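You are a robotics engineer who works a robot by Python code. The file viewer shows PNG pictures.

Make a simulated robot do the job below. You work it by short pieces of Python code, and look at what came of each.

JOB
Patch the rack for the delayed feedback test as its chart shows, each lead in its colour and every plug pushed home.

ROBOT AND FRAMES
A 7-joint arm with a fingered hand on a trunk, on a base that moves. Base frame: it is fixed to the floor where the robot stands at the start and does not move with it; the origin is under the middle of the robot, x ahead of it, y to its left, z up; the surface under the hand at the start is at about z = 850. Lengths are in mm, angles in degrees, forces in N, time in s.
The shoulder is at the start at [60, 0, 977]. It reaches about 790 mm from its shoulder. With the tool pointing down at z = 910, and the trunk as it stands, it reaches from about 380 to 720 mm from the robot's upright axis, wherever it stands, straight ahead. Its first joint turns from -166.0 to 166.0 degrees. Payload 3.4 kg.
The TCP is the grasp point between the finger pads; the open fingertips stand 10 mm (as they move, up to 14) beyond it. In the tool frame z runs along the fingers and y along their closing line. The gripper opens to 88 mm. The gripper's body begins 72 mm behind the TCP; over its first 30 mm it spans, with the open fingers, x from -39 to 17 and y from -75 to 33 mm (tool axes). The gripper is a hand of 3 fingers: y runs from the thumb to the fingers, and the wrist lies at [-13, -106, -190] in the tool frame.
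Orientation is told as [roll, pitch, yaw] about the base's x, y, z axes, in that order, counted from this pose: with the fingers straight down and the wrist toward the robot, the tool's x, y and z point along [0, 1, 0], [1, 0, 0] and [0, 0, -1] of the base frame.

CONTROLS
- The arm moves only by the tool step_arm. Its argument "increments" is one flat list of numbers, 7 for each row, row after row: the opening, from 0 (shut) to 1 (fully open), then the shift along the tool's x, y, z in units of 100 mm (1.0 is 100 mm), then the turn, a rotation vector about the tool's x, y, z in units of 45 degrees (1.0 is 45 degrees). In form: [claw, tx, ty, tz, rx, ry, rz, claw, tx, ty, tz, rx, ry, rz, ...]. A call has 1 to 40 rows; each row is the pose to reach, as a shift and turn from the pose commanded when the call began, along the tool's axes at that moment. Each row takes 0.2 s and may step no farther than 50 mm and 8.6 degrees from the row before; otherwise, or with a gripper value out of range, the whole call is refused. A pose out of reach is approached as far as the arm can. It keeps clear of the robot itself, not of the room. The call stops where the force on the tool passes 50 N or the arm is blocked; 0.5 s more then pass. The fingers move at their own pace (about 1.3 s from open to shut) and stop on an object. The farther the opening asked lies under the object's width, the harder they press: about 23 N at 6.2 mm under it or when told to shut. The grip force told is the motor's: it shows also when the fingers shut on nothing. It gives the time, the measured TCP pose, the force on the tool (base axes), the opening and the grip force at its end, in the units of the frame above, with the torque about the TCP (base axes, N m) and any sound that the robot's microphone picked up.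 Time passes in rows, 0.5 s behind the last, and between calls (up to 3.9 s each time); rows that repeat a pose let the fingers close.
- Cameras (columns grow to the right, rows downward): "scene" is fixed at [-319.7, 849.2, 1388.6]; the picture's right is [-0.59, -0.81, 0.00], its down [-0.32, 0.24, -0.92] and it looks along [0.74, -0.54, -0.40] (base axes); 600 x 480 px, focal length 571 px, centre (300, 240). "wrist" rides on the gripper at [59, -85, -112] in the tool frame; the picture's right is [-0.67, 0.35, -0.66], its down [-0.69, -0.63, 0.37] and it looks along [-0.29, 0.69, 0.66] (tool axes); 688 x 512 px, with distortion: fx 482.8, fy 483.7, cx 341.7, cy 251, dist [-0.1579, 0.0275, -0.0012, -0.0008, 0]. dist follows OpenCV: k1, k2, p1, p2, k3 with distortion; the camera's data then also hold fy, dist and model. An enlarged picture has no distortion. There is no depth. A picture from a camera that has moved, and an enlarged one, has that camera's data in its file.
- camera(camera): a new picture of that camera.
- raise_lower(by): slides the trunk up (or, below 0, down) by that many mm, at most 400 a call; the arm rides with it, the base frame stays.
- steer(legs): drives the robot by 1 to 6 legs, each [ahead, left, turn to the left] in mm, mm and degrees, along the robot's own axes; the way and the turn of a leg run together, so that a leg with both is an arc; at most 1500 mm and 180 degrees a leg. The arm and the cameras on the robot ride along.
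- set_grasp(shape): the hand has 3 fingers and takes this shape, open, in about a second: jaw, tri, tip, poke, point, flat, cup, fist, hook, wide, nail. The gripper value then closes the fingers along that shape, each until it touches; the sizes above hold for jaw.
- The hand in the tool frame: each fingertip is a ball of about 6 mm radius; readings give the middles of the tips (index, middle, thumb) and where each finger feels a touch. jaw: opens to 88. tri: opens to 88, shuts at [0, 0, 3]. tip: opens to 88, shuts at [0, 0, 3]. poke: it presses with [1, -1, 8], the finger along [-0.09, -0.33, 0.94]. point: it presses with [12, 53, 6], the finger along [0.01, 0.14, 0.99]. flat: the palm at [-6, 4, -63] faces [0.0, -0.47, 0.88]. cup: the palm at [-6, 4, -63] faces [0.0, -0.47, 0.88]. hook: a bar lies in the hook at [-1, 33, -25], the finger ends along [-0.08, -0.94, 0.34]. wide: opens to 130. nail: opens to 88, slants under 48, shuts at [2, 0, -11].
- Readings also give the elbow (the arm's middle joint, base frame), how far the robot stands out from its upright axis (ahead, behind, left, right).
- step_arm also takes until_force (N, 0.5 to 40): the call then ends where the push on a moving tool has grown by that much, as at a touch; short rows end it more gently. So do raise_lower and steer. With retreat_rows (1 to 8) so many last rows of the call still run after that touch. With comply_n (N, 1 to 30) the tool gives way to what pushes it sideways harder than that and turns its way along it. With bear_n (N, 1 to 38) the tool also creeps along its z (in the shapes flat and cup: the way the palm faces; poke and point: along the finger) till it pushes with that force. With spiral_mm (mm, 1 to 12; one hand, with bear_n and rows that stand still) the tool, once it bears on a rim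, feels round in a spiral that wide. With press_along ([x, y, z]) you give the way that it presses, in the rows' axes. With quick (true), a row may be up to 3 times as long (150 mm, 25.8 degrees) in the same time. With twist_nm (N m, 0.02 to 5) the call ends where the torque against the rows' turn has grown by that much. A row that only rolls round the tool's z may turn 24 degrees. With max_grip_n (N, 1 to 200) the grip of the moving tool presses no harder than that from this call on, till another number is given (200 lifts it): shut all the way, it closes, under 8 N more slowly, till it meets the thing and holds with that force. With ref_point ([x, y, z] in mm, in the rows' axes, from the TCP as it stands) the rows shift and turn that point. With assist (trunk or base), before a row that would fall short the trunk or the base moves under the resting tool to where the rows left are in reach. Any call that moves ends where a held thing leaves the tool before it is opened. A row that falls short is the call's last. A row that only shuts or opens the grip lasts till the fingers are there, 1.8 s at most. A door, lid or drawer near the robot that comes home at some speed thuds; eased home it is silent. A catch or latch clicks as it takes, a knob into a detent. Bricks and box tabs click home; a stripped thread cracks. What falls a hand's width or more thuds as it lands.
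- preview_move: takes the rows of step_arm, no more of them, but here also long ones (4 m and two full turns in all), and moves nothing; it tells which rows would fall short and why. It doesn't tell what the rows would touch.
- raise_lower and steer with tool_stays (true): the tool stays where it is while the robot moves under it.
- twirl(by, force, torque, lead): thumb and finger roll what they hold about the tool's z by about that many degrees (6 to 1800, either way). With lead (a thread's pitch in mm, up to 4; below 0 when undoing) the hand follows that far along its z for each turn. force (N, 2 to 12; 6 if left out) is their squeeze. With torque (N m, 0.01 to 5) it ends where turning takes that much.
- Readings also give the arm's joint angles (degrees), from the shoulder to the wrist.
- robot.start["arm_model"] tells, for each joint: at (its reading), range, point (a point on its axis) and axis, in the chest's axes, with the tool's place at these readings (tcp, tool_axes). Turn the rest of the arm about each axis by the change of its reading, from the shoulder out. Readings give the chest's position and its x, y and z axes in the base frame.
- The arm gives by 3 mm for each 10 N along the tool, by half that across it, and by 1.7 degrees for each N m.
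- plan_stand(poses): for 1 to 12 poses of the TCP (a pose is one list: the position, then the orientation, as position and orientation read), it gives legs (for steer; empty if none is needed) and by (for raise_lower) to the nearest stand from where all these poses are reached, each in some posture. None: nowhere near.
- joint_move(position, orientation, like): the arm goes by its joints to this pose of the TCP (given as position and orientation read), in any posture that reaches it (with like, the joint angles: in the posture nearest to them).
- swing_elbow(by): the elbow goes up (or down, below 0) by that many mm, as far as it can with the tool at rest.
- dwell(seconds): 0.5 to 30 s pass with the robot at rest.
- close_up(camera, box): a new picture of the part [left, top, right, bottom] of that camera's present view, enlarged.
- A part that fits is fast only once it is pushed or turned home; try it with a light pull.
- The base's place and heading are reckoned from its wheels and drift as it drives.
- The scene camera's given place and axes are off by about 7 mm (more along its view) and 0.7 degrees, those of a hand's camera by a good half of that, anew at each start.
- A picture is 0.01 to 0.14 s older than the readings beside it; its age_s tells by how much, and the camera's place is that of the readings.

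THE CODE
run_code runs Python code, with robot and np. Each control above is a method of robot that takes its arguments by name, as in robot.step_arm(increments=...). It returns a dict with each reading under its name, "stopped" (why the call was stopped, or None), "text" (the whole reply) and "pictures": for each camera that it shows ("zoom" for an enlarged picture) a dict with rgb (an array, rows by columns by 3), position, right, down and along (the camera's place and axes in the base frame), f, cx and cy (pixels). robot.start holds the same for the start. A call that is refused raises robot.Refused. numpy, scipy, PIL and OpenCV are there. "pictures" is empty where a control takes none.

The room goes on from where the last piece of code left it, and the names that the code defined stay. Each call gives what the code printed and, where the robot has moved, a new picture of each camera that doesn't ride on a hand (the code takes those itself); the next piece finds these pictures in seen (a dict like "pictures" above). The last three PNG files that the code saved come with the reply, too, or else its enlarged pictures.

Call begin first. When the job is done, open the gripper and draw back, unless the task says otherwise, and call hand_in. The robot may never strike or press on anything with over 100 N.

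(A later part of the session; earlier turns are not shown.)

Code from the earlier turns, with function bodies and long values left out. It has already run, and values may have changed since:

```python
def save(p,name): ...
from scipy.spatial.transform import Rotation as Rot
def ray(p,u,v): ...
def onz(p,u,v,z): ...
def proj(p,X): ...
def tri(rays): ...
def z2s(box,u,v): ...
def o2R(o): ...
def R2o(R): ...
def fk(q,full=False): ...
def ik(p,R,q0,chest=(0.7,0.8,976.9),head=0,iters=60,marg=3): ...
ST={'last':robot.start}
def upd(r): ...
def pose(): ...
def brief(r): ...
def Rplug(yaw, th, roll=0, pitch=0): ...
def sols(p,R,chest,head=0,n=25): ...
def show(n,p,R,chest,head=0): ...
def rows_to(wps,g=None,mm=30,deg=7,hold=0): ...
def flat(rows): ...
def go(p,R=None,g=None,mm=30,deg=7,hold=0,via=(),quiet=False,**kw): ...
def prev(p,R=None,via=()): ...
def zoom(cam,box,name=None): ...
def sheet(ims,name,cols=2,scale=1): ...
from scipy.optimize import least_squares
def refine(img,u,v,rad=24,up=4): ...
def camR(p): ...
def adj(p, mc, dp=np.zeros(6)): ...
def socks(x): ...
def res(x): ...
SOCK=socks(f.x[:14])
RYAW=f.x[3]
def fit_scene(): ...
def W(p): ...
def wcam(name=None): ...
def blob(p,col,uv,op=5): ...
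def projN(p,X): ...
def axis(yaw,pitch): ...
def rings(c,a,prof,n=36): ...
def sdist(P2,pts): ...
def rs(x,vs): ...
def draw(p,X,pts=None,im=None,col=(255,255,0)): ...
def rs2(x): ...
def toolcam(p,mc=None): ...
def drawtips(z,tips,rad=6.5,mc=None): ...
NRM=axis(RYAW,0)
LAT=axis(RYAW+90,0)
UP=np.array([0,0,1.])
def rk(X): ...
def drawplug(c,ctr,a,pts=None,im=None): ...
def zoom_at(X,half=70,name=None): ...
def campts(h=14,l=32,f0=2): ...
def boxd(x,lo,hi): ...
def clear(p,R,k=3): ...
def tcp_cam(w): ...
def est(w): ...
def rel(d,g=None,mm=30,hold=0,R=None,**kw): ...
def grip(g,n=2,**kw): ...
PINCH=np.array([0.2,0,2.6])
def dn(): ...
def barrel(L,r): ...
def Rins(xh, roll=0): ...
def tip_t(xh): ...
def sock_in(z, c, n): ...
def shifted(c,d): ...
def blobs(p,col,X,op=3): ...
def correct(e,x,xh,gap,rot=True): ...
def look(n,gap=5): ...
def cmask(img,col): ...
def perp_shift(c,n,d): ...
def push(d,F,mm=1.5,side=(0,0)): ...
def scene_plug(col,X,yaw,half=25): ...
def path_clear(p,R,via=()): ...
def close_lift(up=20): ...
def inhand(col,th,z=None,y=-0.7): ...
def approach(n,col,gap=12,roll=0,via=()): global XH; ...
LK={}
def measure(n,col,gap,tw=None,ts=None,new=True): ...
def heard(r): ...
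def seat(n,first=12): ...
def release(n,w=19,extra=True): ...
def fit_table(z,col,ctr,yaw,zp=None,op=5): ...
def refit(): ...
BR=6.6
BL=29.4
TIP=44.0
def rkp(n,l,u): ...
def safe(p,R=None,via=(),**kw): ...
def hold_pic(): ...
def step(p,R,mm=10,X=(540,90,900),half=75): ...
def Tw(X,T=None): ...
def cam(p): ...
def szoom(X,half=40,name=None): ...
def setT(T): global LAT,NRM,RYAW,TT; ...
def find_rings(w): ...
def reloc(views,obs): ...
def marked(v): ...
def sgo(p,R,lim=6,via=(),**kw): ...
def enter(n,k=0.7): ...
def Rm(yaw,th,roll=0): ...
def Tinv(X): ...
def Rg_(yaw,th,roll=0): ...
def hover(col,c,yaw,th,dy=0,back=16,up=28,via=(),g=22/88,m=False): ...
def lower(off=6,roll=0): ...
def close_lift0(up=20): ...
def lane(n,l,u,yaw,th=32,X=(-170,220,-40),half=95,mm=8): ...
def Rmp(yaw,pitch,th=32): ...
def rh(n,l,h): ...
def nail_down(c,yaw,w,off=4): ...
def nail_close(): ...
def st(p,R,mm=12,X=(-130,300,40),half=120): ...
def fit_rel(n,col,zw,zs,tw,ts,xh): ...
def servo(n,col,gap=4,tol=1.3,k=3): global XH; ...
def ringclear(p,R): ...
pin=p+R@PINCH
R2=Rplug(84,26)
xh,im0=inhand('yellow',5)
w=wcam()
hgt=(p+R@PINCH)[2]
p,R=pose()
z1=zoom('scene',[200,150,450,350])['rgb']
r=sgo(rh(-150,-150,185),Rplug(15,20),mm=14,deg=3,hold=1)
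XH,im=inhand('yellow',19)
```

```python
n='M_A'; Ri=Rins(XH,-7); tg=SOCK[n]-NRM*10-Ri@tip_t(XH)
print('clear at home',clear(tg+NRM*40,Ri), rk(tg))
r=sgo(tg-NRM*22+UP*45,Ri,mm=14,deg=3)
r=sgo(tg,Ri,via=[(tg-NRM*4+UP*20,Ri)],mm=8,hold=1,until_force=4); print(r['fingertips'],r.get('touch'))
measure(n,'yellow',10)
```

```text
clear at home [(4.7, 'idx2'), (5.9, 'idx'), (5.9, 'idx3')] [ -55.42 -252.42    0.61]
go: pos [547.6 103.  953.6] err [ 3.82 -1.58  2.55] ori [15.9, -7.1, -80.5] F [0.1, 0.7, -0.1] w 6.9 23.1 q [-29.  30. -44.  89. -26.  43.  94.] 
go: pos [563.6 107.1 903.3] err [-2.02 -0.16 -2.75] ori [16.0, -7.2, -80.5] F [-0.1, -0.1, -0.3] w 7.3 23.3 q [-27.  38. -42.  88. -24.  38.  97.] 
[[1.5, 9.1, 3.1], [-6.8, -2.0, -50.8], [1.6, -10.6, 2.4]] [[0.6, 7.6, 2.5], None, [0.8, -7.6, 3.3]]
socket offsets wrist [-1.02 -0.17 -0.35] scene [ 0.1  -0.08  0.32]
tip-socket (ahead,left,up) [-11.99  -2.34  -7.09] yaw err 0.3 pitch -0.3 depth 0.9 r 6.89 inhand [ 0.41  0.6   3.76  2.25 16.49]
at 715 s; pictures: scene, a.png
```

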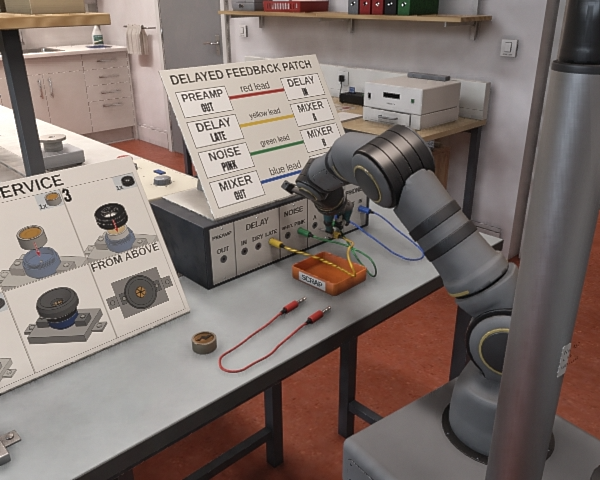

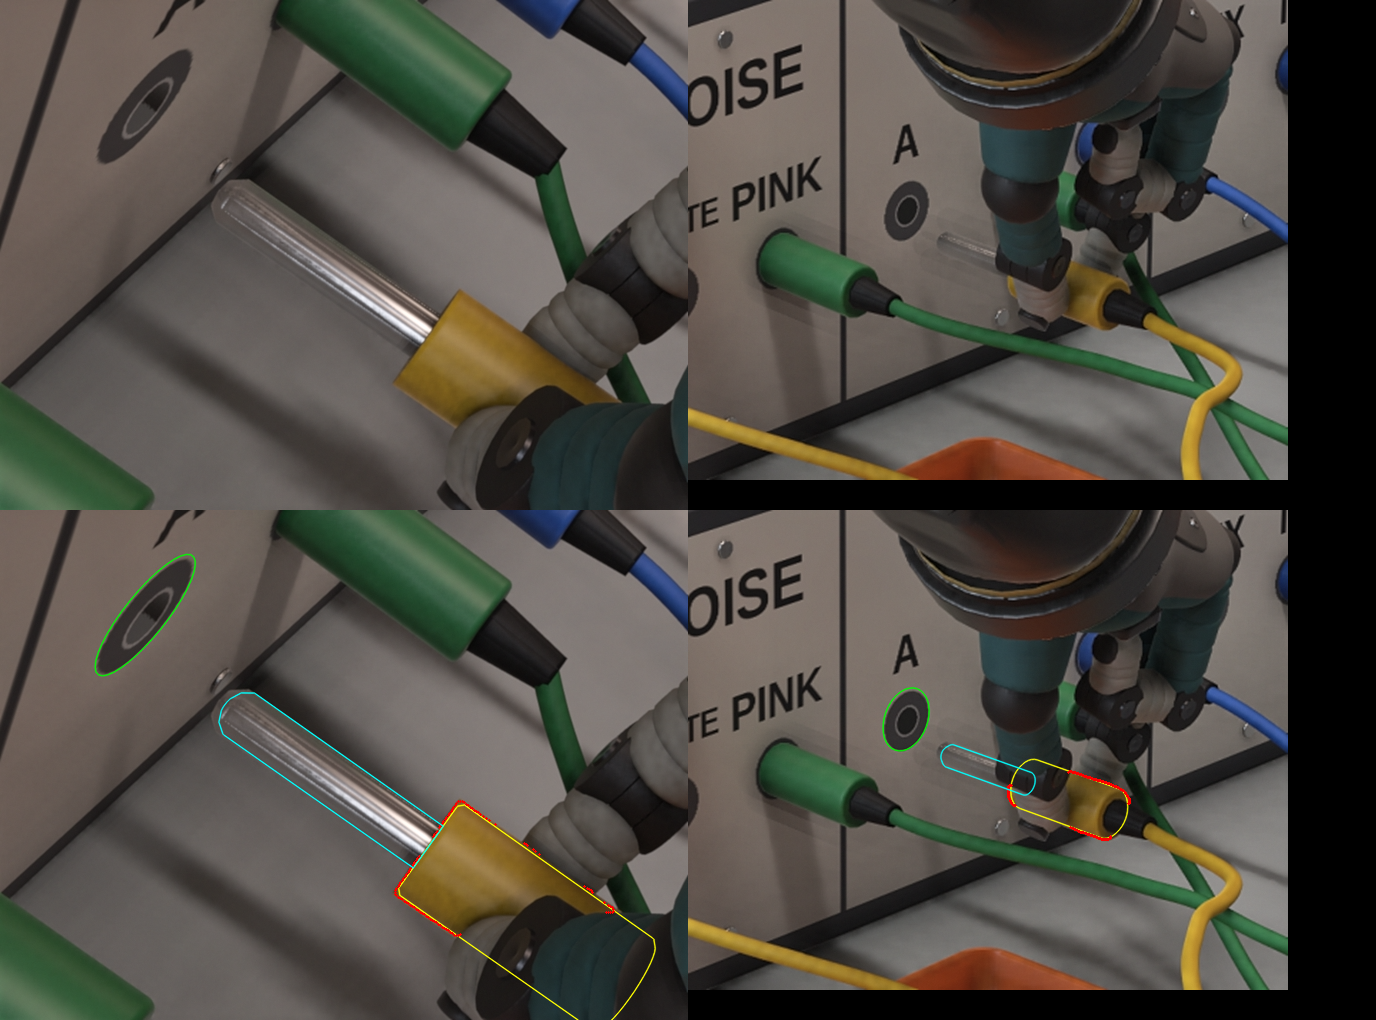

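```python
print(servo('M_A','yellow',gap=5))
```

```text
go: pos [570.7 111.2 911.5] err [0.44 0.92 1.11] ori [16.0, -7.1, -80.9] F [-0.5, 0.0, 0.1] w 7.3 23.5 q [-26.  38. -42.  85. -23.  41.  96.] 
socket offsets wrist [ 0.56 -3.32  3.24] scene [-0.43 -0.57  0.03]
tip-socket (ahead,left,up) [-14.    15.36   8.96] yaw err -0.4 pitch -0.4 depth -32.7 r 7.55 inhand [-4.35 10.07 16.42  2.4  16.61]
go: pos [579.2  95.8 903.4] err [-2.3  -1.25  0.86] ori [15.9, -7.1, -81.0] F [-4.4, -0.6, 0.6] w 7.1 23.1 q [-23.  41. -40.  82. -21.  40.  95.] 
socket offsets wrist [-0.96 -1.03  0.48] scene [-0.45 -0.44 -0.22]
tip-socket (ahead,left,up) [ 1.5  -8.93 -4.12] yaw err 10.3 pitch 4.7 depth -6.4 r 7.17 inhand [-0.08  5.31 11.18 -7.82  9.92]
go: pos [572.9 107.1 907.6] err [ 1.39 -0.92 -1.84] ori [13.8, -7.1, -85.5] F [-0.7, 0.8, -0.7] w 6.8 23.1 q [-25.  42. -41.  78. -20.  48.  97.] 
socket offsets wrist [-0.27  0.6  -0.58] scene [-0.36  0.06 -0.8 ]
tip-socket (ahead,left,up) [-4.46  2.99 -2.8 ] yaw err 7.3 pitch -2.7 depth -2.9 r 6.85 inhand [ -1.41   1.1    4.25 -10.48  14.99]
False
at 718 s; pictures: scene, a.png
```

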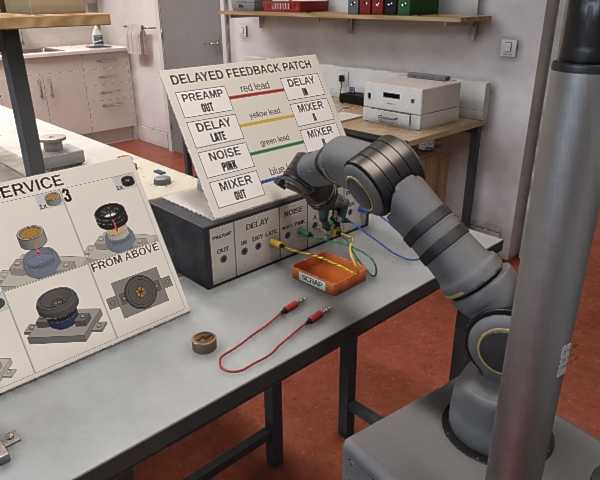

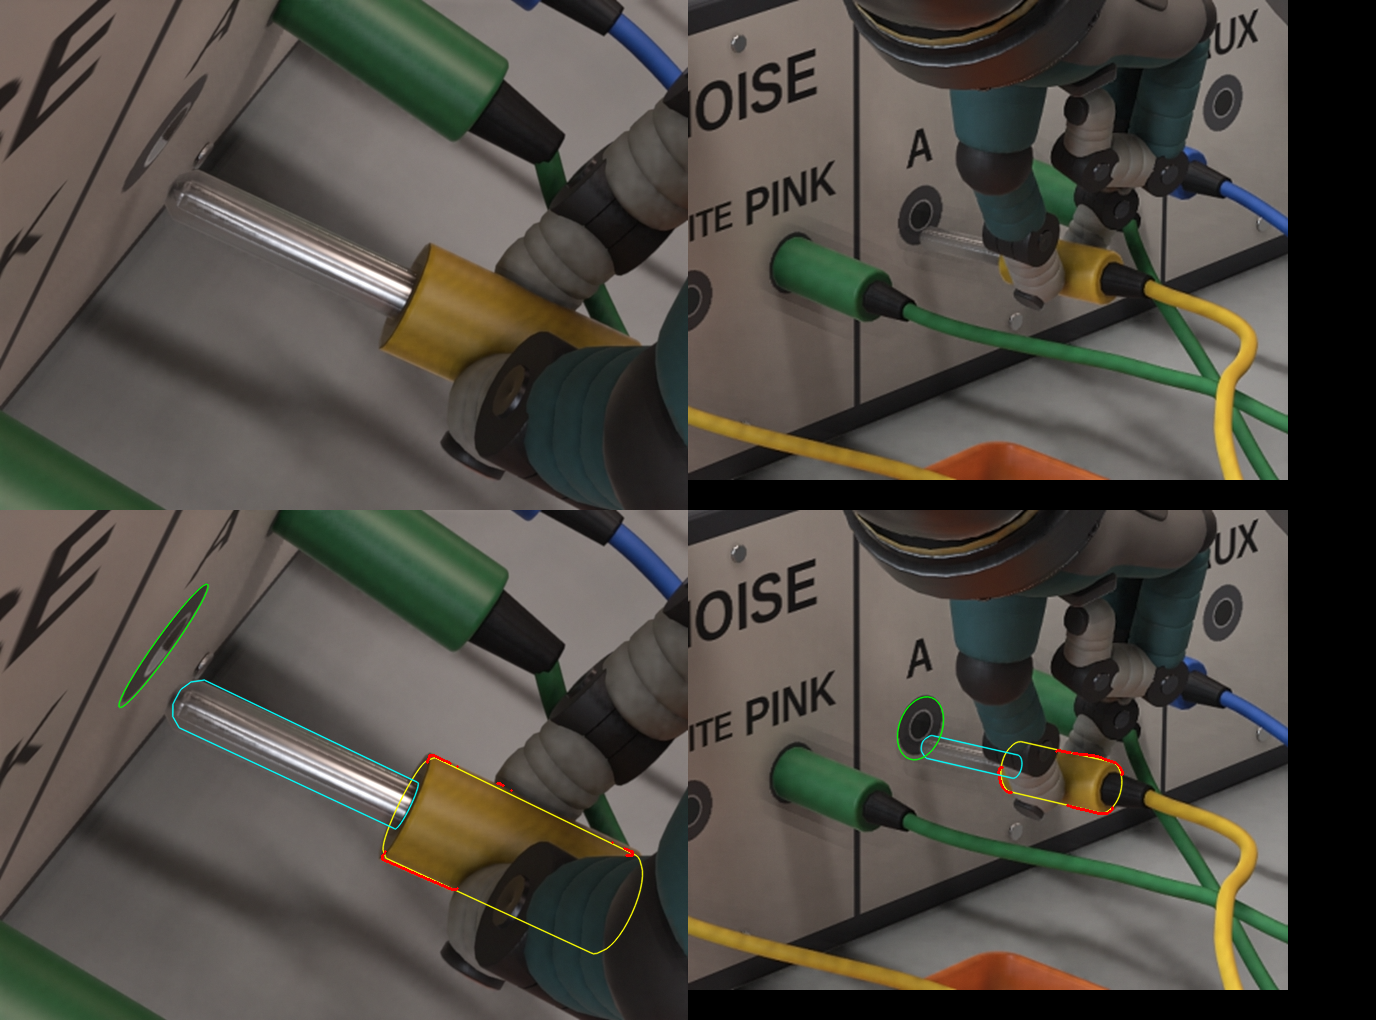

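```python
r=rel(-NRM*7+UP*2,mm=5,hold=1); print(r['fingertips'],r.get('touch'))
XH=LK['xn']; print(XH)
Ri=Rins(XH,-7)
for ins in (0,10,18,30):
    tg=SOCK[n]+NRM*ins-Ri@tip_t(XH); print(ins,clear(tg,Ri))
print(clear(*pose()))
```

```text
go: pos [566.5 108.5 909.8] err [0.55 2.25 0.2 ] ori [13.8, -7.1, -85.5] F [-0.1, 0.0, 0.2] w 6.8 22.8 q [-26.  41. -42.  81. -21.  48.  98.] 
[[1.5, 9.1, 3.1], [-6.8, -2.0, -50.8], [-1.6, -10.2, 2.0]] [[0.5, 7.3, 2.9], None, [-2.0, -5.9, 3.3]]
[ -1.41   1.1    4.25 -10.48  14.99]
0 [(17.6, 'cam'), (30.4, 'th1'), (30.9, 'th2')]
10 [(9.0, 'cam'), (20.4, 'th1'), (20.9, 'th2')]
18 [(2.0, 'cam'), (12.4, 'th1'), (12.9, 'th2')]
30 [(-8.4, 'cam'), (0.4, 'th1'), (0.9, 'th2')]
[(29.3, 'cam'), (43.6, 'th1'), (45.0, 'th2')]
at 719 s; pictures: scene
```

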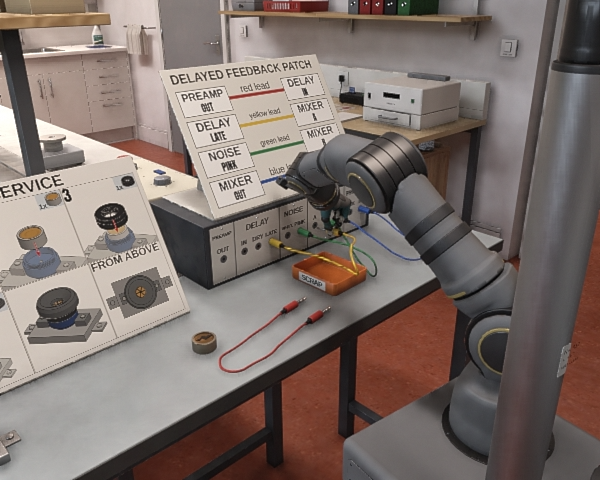

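```python
p,R=pose(); t=R@tip_t(XH)
Rc=Rot.from_euler('z',-3,degrees=True).as_matrix()@Rot.from_rotvec(-LAT*np.radians(2.5)).as_matrix()
r=go(p+t-Rc@t-LAT*4+NRM*3,Rc@R,mm=5,hold=1)
measure(n,'yellow',8)
```

```text
go: pos [569.4 106.8 908.4] err [ 0.09 -0.31  0.49] ori [15.9, -7.1, -88.7] F [0.8, -0.4, 0.3] w 6.8 23.6 q [-26.  42. -42.  80. -20.  48. 101.] 
socket offsets wrist [-0.82 -0.64  0.29] scene [-0.38 -0.15 -0.53]
tip-socket (ahead,left,up) [-9.05  0.79 -0.04] yaw err 4.3 pitch -0.6 depth -4.5 r 6.92 inhand [ -1.85   1.85   5.3  -10.35  15.02]
at 720 s; pictures: scene, a.png
```

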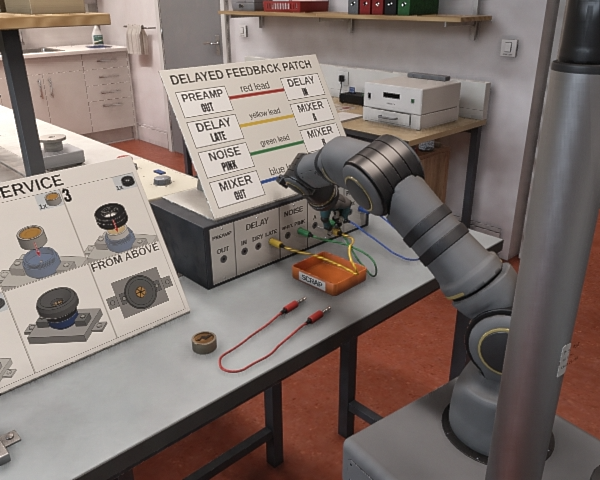

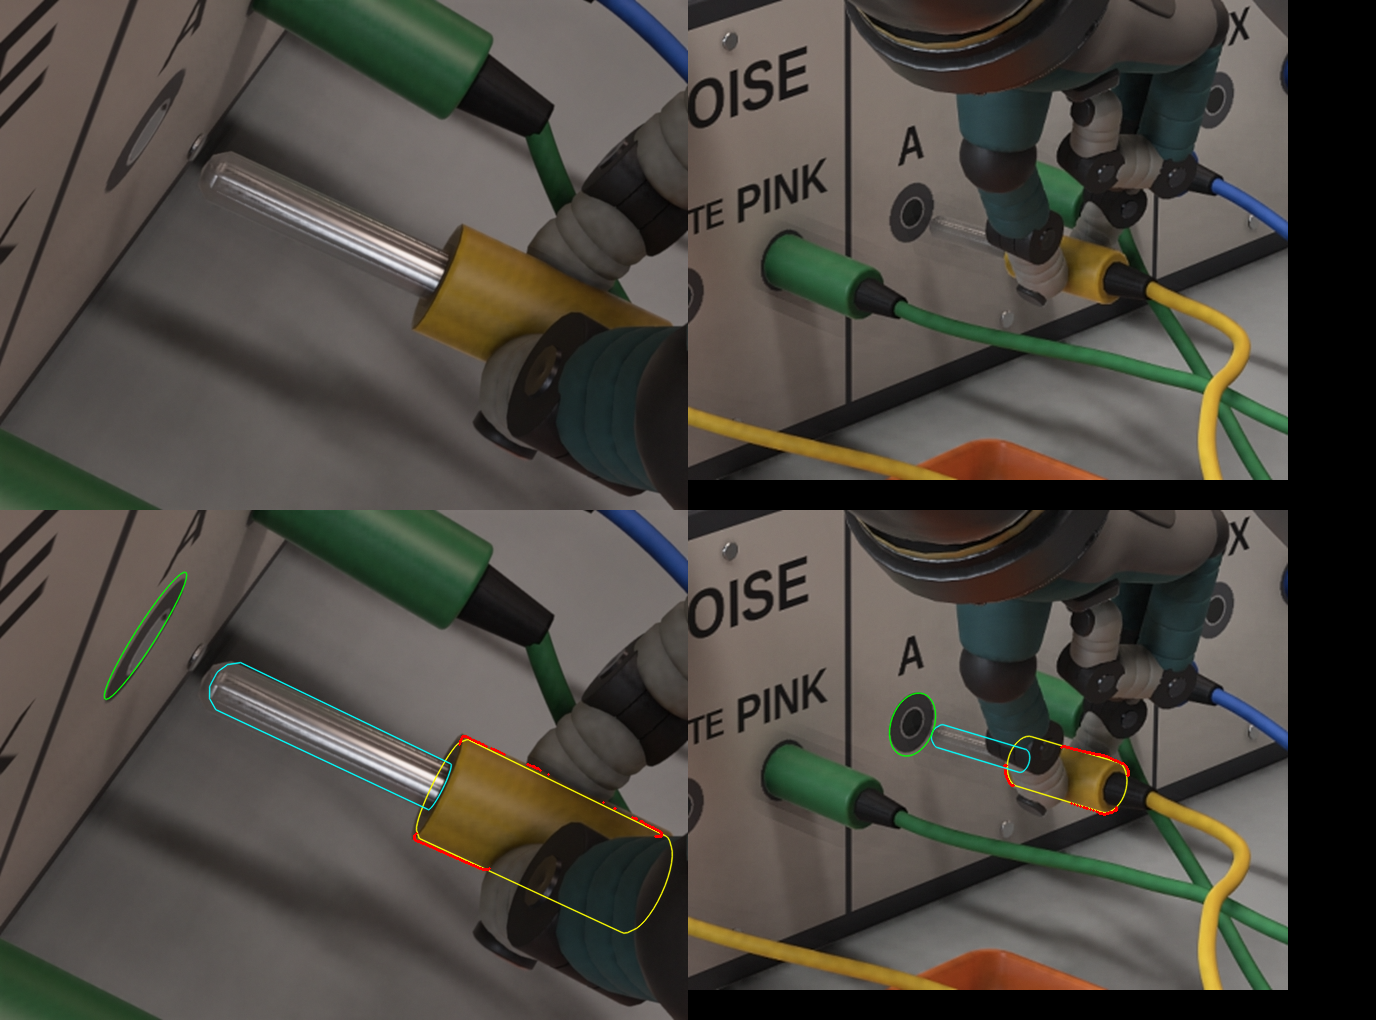

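```python
XH=LK['xn']
r=rel(NRM*6-LAT*0.6,mm=2,hold=1,until_force=2)
measure(n,'yellow',3)
```

```text
go: pos [574.9 105.7 906.9] err [-0.53 -1.24 -1.5 ] ori [15.9, -7.1, -88.8] F [-0.4, 0.5, 0.1] w 6.8 23.3 q [-25.  44. -42.  78. -20.  49. 101.] 
socket offsets wrist [-0.59 -0.55  0.32] scene [-0.47 -0.31 -0.47]
tip-socket (ahead,left,up) [-2.65 -0.21 -2.18] yaw err 4.3 pitch -0.8 depth -0.7 r 6.86 inhand [ -1.38   1.12   4.3  -10.55  15.27]
at 721 s; pictures: scene, a.png
```

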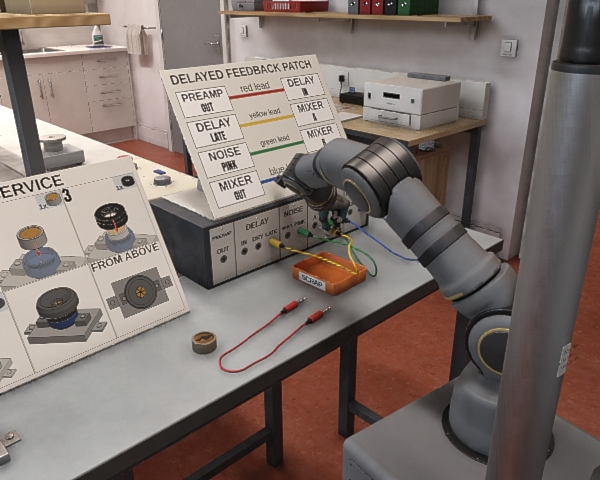

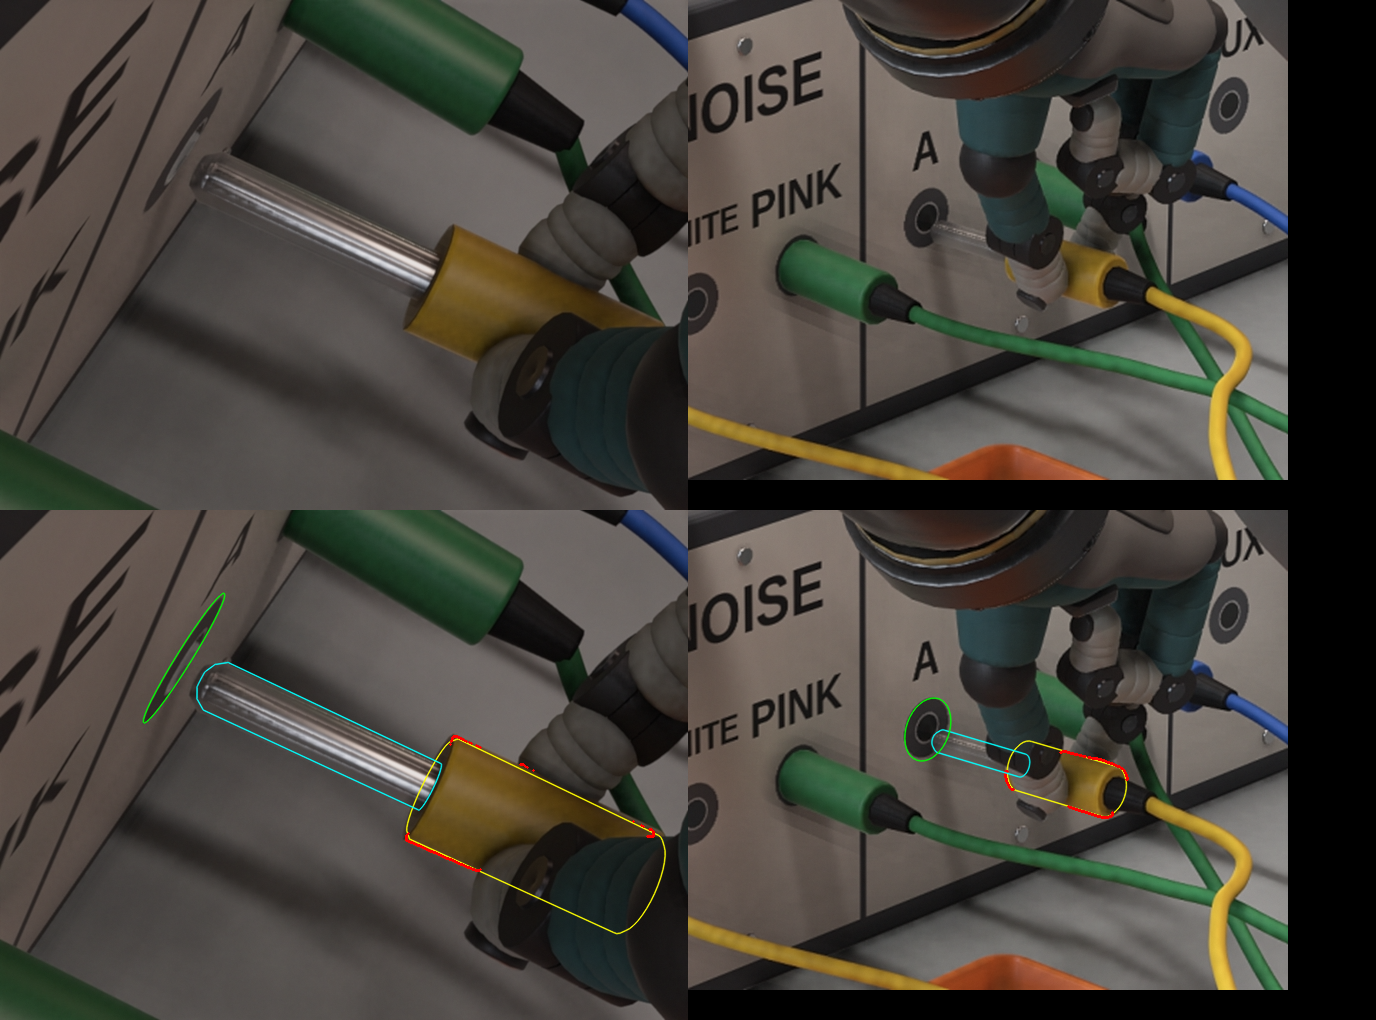

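```python
XH=LK['xn']
r=rel(UP*2.0+LAT*0.3,mm=1,hold=2)
w=wcam(); print(rk(tcp_cam(w)[0]), rk(tcp_cam(LK['zw'])[0]))
r=push(9,3,mm=0.8,side=(0.5,0)); print(clear(*pose()), r['fingertips'])
zw,zs=look(n,-5); sheet([zw['rgb'],zs['rgb']],'a.png')
```

```text
go: pos [575.  106.  909.5] err [0.14 0.   0.6 ] ori [15.9, -7.1, -88.8] F [0.2, 0.3, -1.1] w 6.8 23.1 q [-25.  43. -42.  78. -20.  49. 101.] 
[ -47.71 -254.58    4.23] [ -46.79 -254.56    2.57]
moved [ 8.73  0.54 -0.1 ] F(n,l,u) [-0.68 -0.62  0.  ] tcp rk [ -37.53 -254.28    3.96] grip 6.8 23.2 None
[(16.9, 'cam'), (25.7, 'th1'), (26.9, 'th2')] [[1.5, 9.1, 3.1], [-6.8, -2.0, -50.8], [-3.1, -10.0, 1.4]]
at 725 s; pictures: scene, a.png
```

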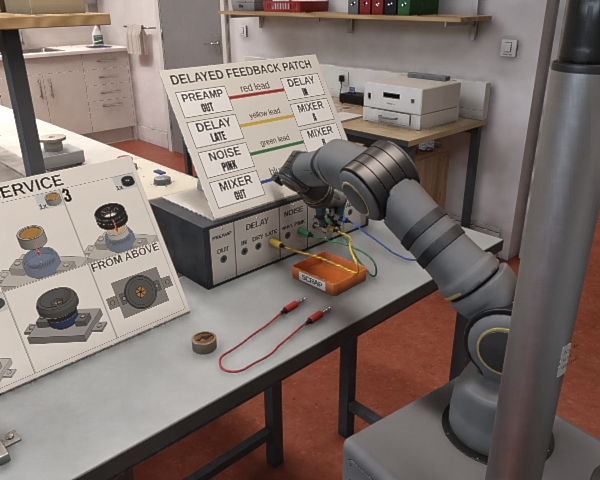

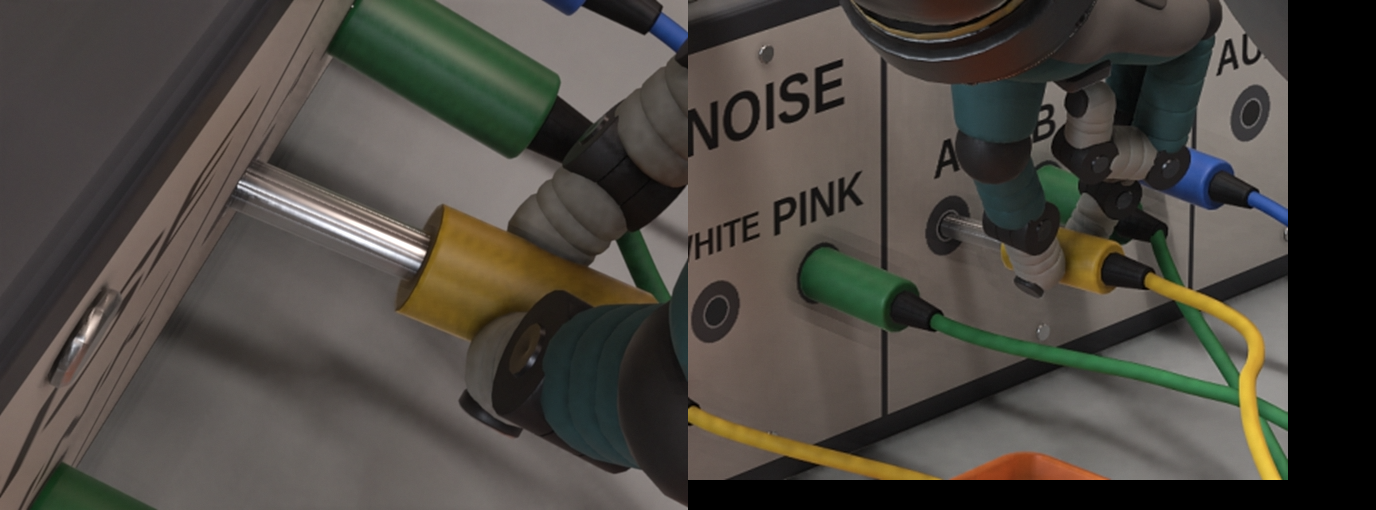

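```python
r=push(8.5,4,mm=0.8,side=(2.0,0)); print(clear(*pose()), r['fingertips'])
if not r['stopped']:
    r=grip(0,n=3,max_grip_n=6)
    p,R=pose(); pin=p+R@PINCH
    R2=Rplug(RYAW,25,-7)
    r=go(pin-R2@PINCH,R2,deg=1.5,hold=2,until_force=4); print(r['fingertips'],r.get('touch'),clear(*pose()))
zw,zs=look(n,-10); sheet([zw['rgb'],zs['rgb']],'a.png')
```

```text
go: pos [584.6 109.4 911. ] err [-7.19 -1.22  1.6 ] ori [15.9, -7.0, -88.9] F [-3.5, 0.3, -0.8] w 6.3 23.2 q [-23.  46. -41.  73. -19.  51. 100.] stopped in row 8: the force on the tool changed by as much as was asked; the commanded pose now lies on the row's line, as far along as the tool got
moved [1.21 1.66 1.6 ] F(n,l,u) [-3.44  0.72 -0.8 ] tcp rk [ -36.32 -252.61    5.56] grip 6.3 23.2 None
[(16.6, 'cam'), (24.5, 'th1'), (25.7, 'th2')] [[1.5, 9.1, 3.1], [-6.8, -2.0, -50.8], [-3.1, -10.0, 1.4]]
at 727 s; pictures: scene, a.png
```

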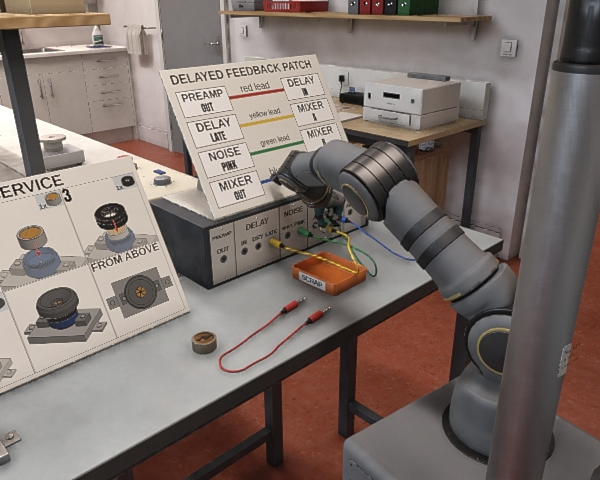

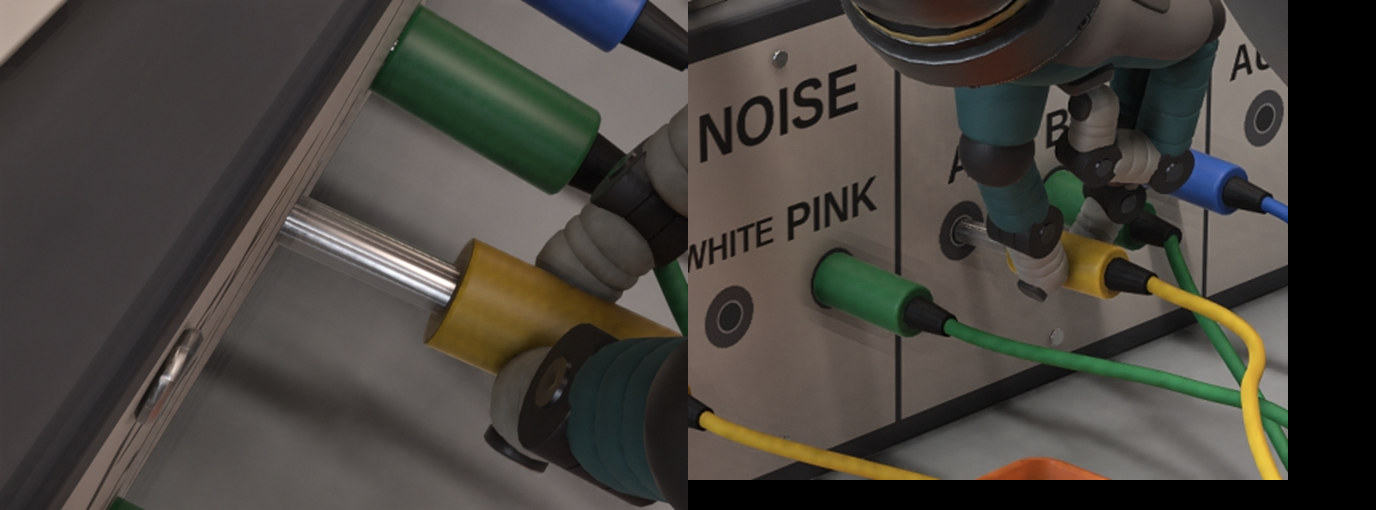

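```python
def fit_in(n,col,zw,zs,xh,dw=(-0.7,-0.4,0.1),ds=(-0.4,-0.25,-0.45)):
    cw,cs=cam(zw),cam(zs); dw=np.array(dw); ds=np.array(ds)
    p,R=tcp_cam(zw); cw,cs=shifted(cw,dw),shifted(cs,ds); p=p-dw
    c0=p+R@xh[:3]; a0=R@axis(xh[3],xh[4]); 
    X0=rings(c0,a0,barrel(BL+5,BR+2.5))
    V=[(cw,blobs(cw,col,X0,5)),(cs,blobs(cs,col,X0))]
    # plug pivots about the socket mouth: x = depth, yaw, pitch, wrist shift (3), r
    def geo(x):
        a=axis(x[1],x[2]); return SOCK[n]+a*(x[0]-TIP),a
    def rs(x):
        c_,a=geo(x); X=rings(c_,a,barrel(BL+2*(x[6]-BR),x[6])); o=[]
        for i,(c,pts) in enumerate(V):
            if i==0: c=shifted(c,x[3:6])
            o+=list((sdist(projN(c,X),pts)+0.3)*(0.6 if i==0 else 0.8))
        return np.r_[o,np.repeat(x[3:6],8)*0.8,np.full(6,(x[6]-BR)*2)]
    x0=np.r_[TIP+(c0-SOCK[n])@NRM,np.degrees(np.arctan2(a0[1],a0[0])),np.degrees(np.arcsin(a0[2])),0,0,0,BR]
    f=least_squares(rs,x0,loss='soft_l1'); f=least_squares(rs,f.x,loss='cauchy',f_scale=1.2); x=f.x
    c_,a=geo(x); print('depth %.1f yaw err %.1f pitch %.1f'%(x[0],x[1]-RYAW,x[2]),'shift',x[3:6],'r %.2f'%x[6],'centre',rk(c_))
    return x,[drawplug(shifted(c,x[3:6]) if i==0 else c,c_,a,pts) for i,(c,pts) in enumerate(V)]
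x,ims=fit_in(n,'yellow',zw,zs,XH); sheet(ims,'a.png'); print(TIP, ST['last']['torque'])
```

```text
depth 7.8 yaw err 3.2 pitch -2.7 shift [-0.06 -0.58 -1.93] r 6.88 centre [ -36.08 -253.73    1.71]
44.0 [0.02, 0.02, -0.01]
at 727 s; pictures: a.png
```

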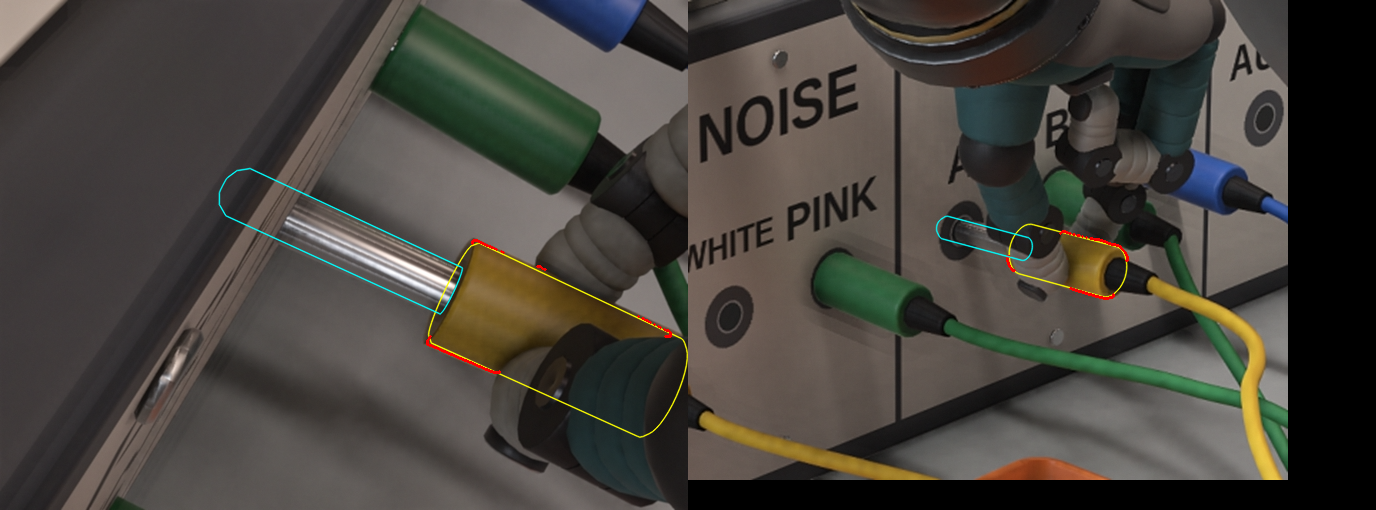

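```python
r=grip(0,n=3,max_grip_n=10)
r=rel(LAT*2.0-UP*2.4-NRM*0.5,mm=0.8,hold=2)
r=push(8,4,mm=0.8); print(clear(*pose()), r['fingertips'],r.get('touch'))
zw,zs=look(n,-10); x,ims=fit_in(n,'yellow',zw,zs,XH); sheet(ims,'a.png')
```

```text
grip w 5.8 f 10.3 tips [[0.6, 8.7, 3.9], [-6.8, -2.0, -50.8], [-2.3, -10.7, 2.7]] touch [[0.7, 6.7, 3.2], None, [-2.5, -8.5, 3.0]] F [-3.89, 0.51, -0.11] 
go: pos [584.9 110.5 907.9] err [ 0.54 -1.52 -0.9 ] ori [15.8, -7.0, -88.7] F [-0.2, 0.3, 0.4] w 5.7 10.3 q [-24.  46. -41.  74. -19.  51. 100.] 
go: pos [585.7 111.1 909.2] err [-7.14 -0.38  1.3 ] ori [15.8, -7.0, -88.8] F [-2.6, 0.5, 0.0] w 5.7 9.6 q [-24.  46. -41.  73. -19.  51. 100.] stopped in row 6: the force on the tool changed by as much as was asked; the commanded pose now lies on the row's line, as far along as the tool got
moved [0.87 0.5  1.3 ] F(n,l,u) [-2.52  0.81  0.  ] tcp rk [ -35.02 -251.06    3.76] grip 5.7 9.6 None
[(14.5, 'cam'), (23.2, 'th1'), (24.4, 'th2')] [[0.6, 8.7, 3.9], [-6.8, -2.0, -50.8], [-2.3, -10.7, 2.7]] [[0.3, 6.0, 3.4], None, [-2.2, -6.7, 3.7]]
depth 9.5 yaw err -0.0 pitch 1.2 shift [-0.   -0.25 -0.17] r 6.87 centre [ -34.5  -251.71   -0.71]
at 731 s; pictures: scene, a.png
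```

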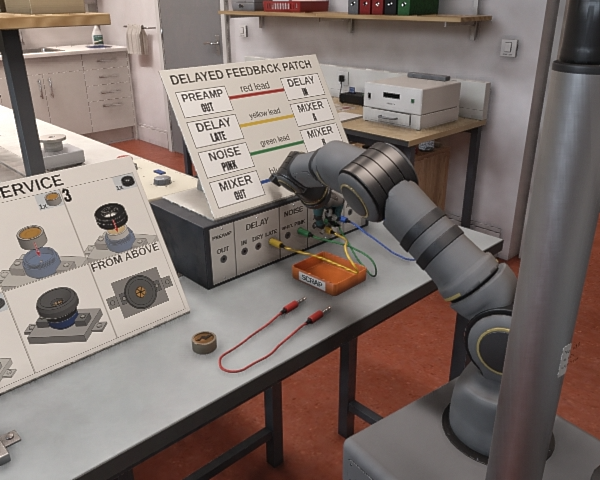

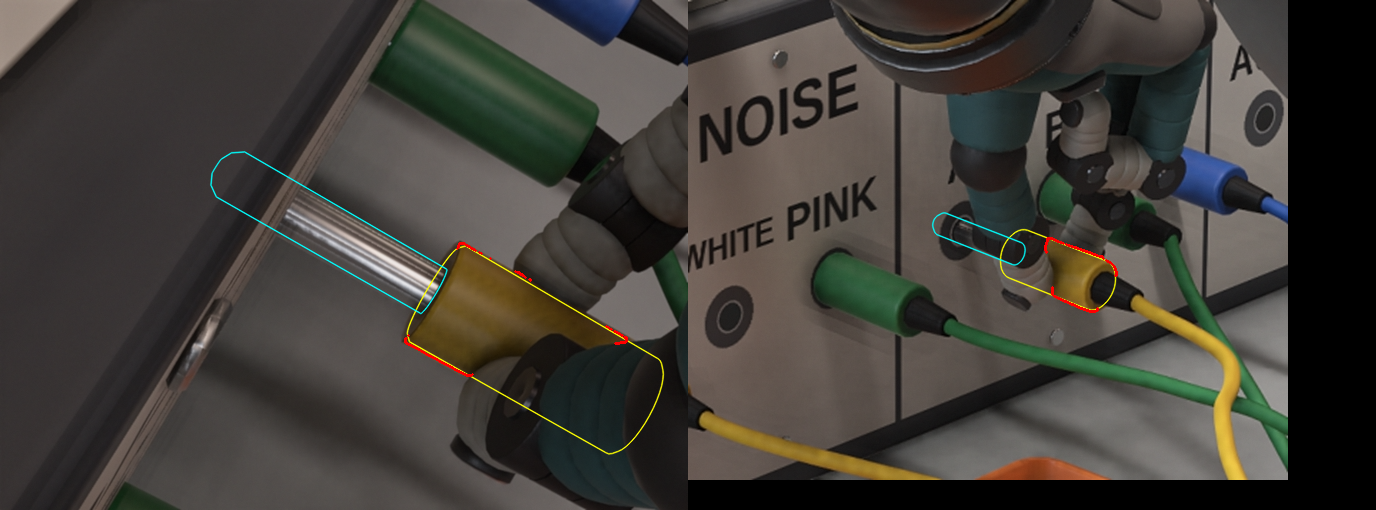

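```python
r=grip(0,n=4,max_grip_n=200)
r=push(8.5,8,mm=0.7,side=(-0.3,-0.8)); print(clear(*pose()), r['fingertips'],r.get('touch'))
zw,zs=look(n,-12); x,ims=fit_in(n,'yellow',zw,zs,XH); sheet(ims,'a.png')
```

```text
grip w 4.8 f 22.6 tips [[0.6, 8.7, 3.9], [-6.8, -2.2, -49.0], [-1.7, -9.4, 1.8]] touch [[0.0, 6.6, 3.6], None, [-1.5, -7.2, 3.2]] F [-1.73, 0.22, 1.14] 
go: pos [587.6 111.8 908.8] err [-7.47 -0.54  2.2 ] ori [15.8, -7.0, -88.8] F [-5.0, 1.3, 1.7] w 4.6 23.2 q [-23.  46. -40.  72. -18.  51. 100.] stopped in row 11: the force on the tool changed by as much as was asked; the commanded pose now lies on the row's line, as far along as the tool got
moved [1.02 0.08 1.4 ] F(n,l,u) [-4.8  1.9  1.7] tcp rk [ -33.05 -250.6     3.36] grip 4.6 23.2 None
[(12.6, 'cam'), (21.2, 'th1'), (22.4, 'th2')] [[0.6, 8.7, 3.9], [-6.8, -2.2, -49.0], [-3.1, -9.6, 2.3]] [[0.2, 6.4, 3.7], None, [-3.5, -7.6, 3.0]]
depth 9.3 yaw err 1.7 pitch 2.1 shift [-0.09 -0.1  -0.38] r 6.84 centre [ -34.7  -252.74   -1.27]
at 734 s; pictures: scene, a.png
```

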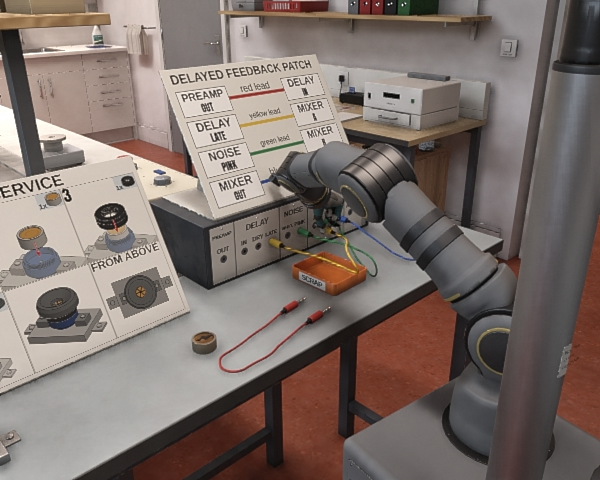

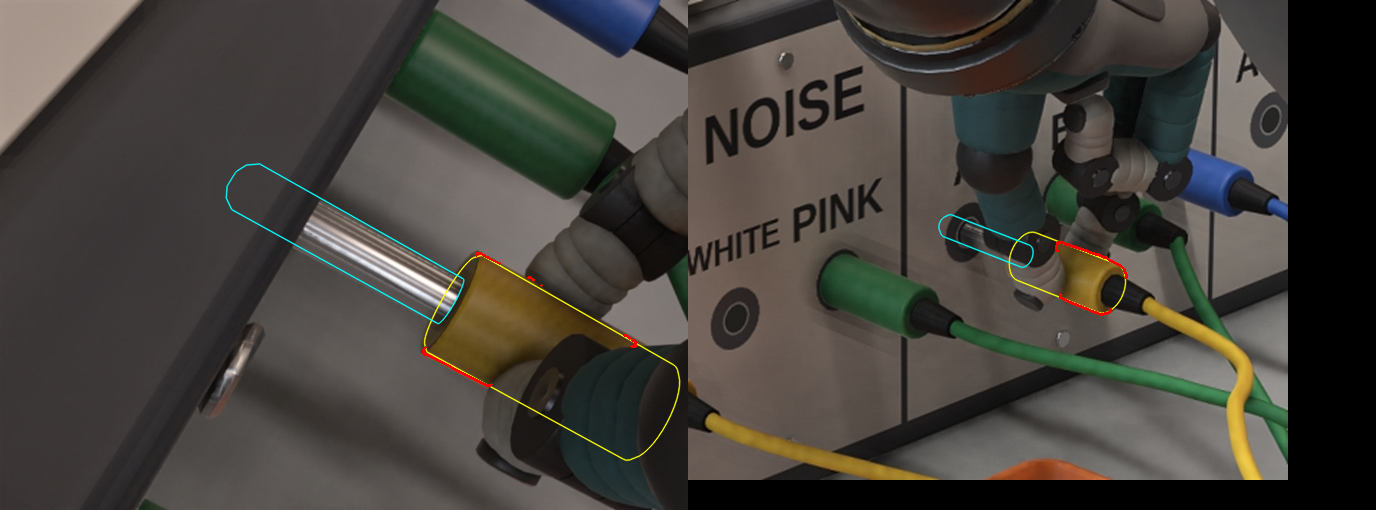

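```python
r=rel(-NRM*1.2,mm=1,hold=1)
r=grip(0,n=4,max_grip_n=1.5)
w=wcam(); p,R=tcp_cam(w); print(rk(p),rk(p+R@PINCH))
R2=Rplug(RYAW,24,-7); tg=SOCK[n]-NRM*36.0-UP*1.2-R2@np.array([0.2,-0.8,2.6]); d=tg-p; print('d',d)
r=rel(d,R=R2,mm=0.5,deg=1.0,hold=2,until_force=4); print(r['fingertips'],r.get('touch'),clear(*pose()))
p,R=pose(); XH=np.r_[R.T@(SOCK[n]-NRM*35-p),0,24]
zw,zs=look(n,-12); x,ims=fit_in(n,'yellow',zw,zs,XH); sheet(ims,'a.png')
```

```text
go: pos [587.2 111.9 909.1] err [0.79 0.25 0.3 ] ori [15.8, -7.0, -88.8] F [-3.5, 0.8, 2.4] w 4.6 22.9 q [-23.  46. -41.  72. -18.  51. 100.] 
grip w 6.1 f 1.5 tips [[0.1, 9.9, 4.3], [-7.9, -2.6, -43.6], [-1.9, -12.2, 3.0]] touch [[-0.6, 5.9, 3.8], None, [-1.8, -5.9, 3.5]] F [-3.22, 1.41, 0.96] 
[ -33.46 -252.11    3.27] [ -32.6  -252.5     0.84]
d [-3.73 -0.6  -2.09]
go: pos [585.  109.4 907.5] err [ 1.13 -0.1   0.89] ori [24.1, -7.1, -83.0] F [0.3, 1.5, 1.1] w 7.0 1.2 q [-29.  40. -45.  87. -23.  33. 105.] 
[[1.1, 9.9, 3.4], [-7.0, -3.3, -43.4], [0.5, -12.4, 3.0]] [[1.5, 6.6, 4.0], None, [0.0, -7.7, 4.5]] [(25.6, 'th1'), (26.7, 'idx'), (27.4, 'idx2')]
depth 10.4 yaw err 1.6 pitch 3.5 shift [ 0.17  1.13 -0.51] r 6.84 centre [ -33.55 -252.7    -2.04]
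at 739 s; pictures: scene, a.png
```

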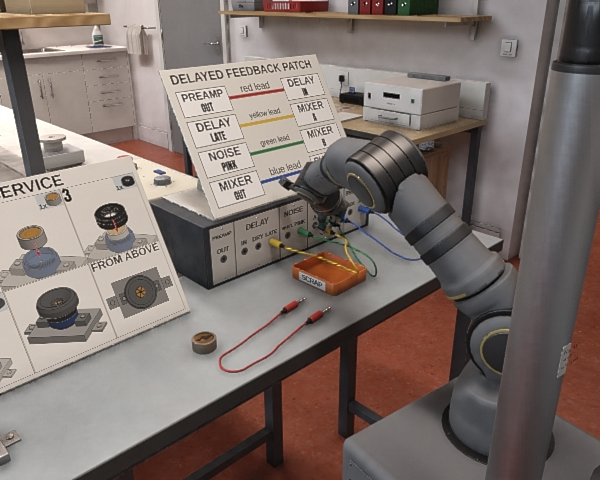

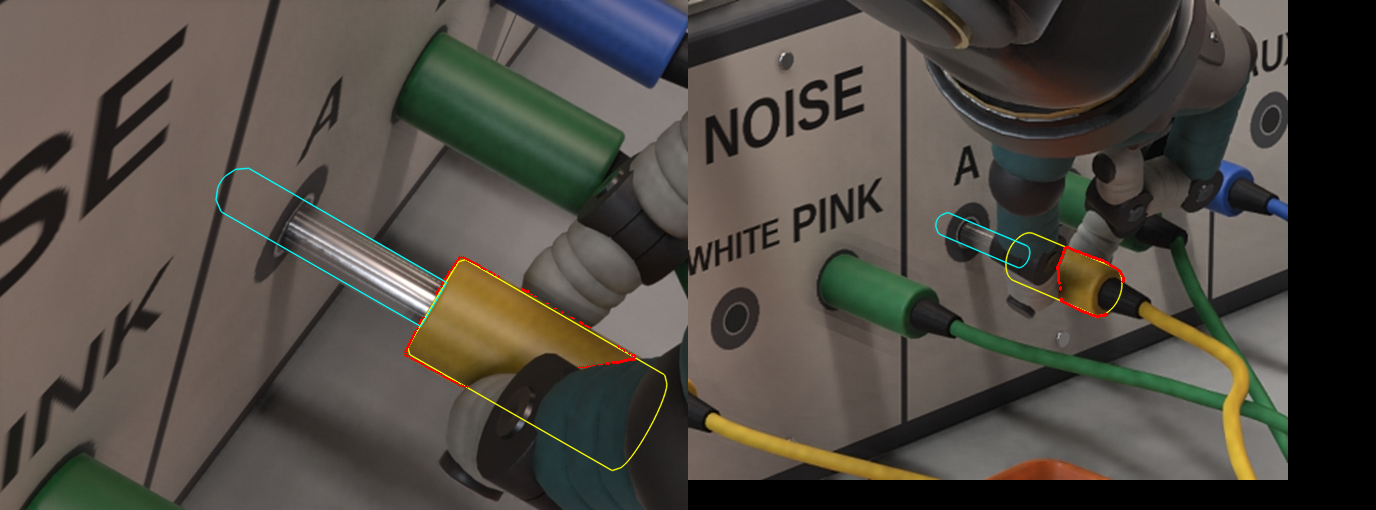

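```python
r=rel(UP*0.8,mm=0.8,hold=1)
r=grip(17/88,n=4)
zw,zs=look(n,-12); x,ims=fit_in(n,'yellow',zw,zs,XH); sheet(ims,'a.png')
p,R=tcp_cam(zw); print([rk(p+R@np.array(t)) for t in r['fingertips']])
```

```text
go: pos [585.1 109.4 907.6] err [ 0.1  0.  -0.7] ori [24.2, -7.1, -83.0] F [-0.1, 1.3, 2.2] w 7.0 1.5 q [-29.  40. -45.  87. -23.  33. 105.] 
grip w 15.8 f 0.0 tips [[-0.8, 15.2, 4.0], [-6.2, -2.7, -40.6], [-0.1, -15.8, 2.7]] touch None F [0.0, 0.31, 0.41] 
depth 10.3 yaw err -0.9 pitch 1.5 shift [ 0.11  0.49 -1.47] r 6.90 centre [ -33.64 -251.24   -0.9 ]
[array([ -33.66, -267.03,   -0.41]), array([ -56.87, -244.52,   35.56]), array([ -33.54, -236.09,   -2.76])]
at 741 s; pictures: scene, a.png
```

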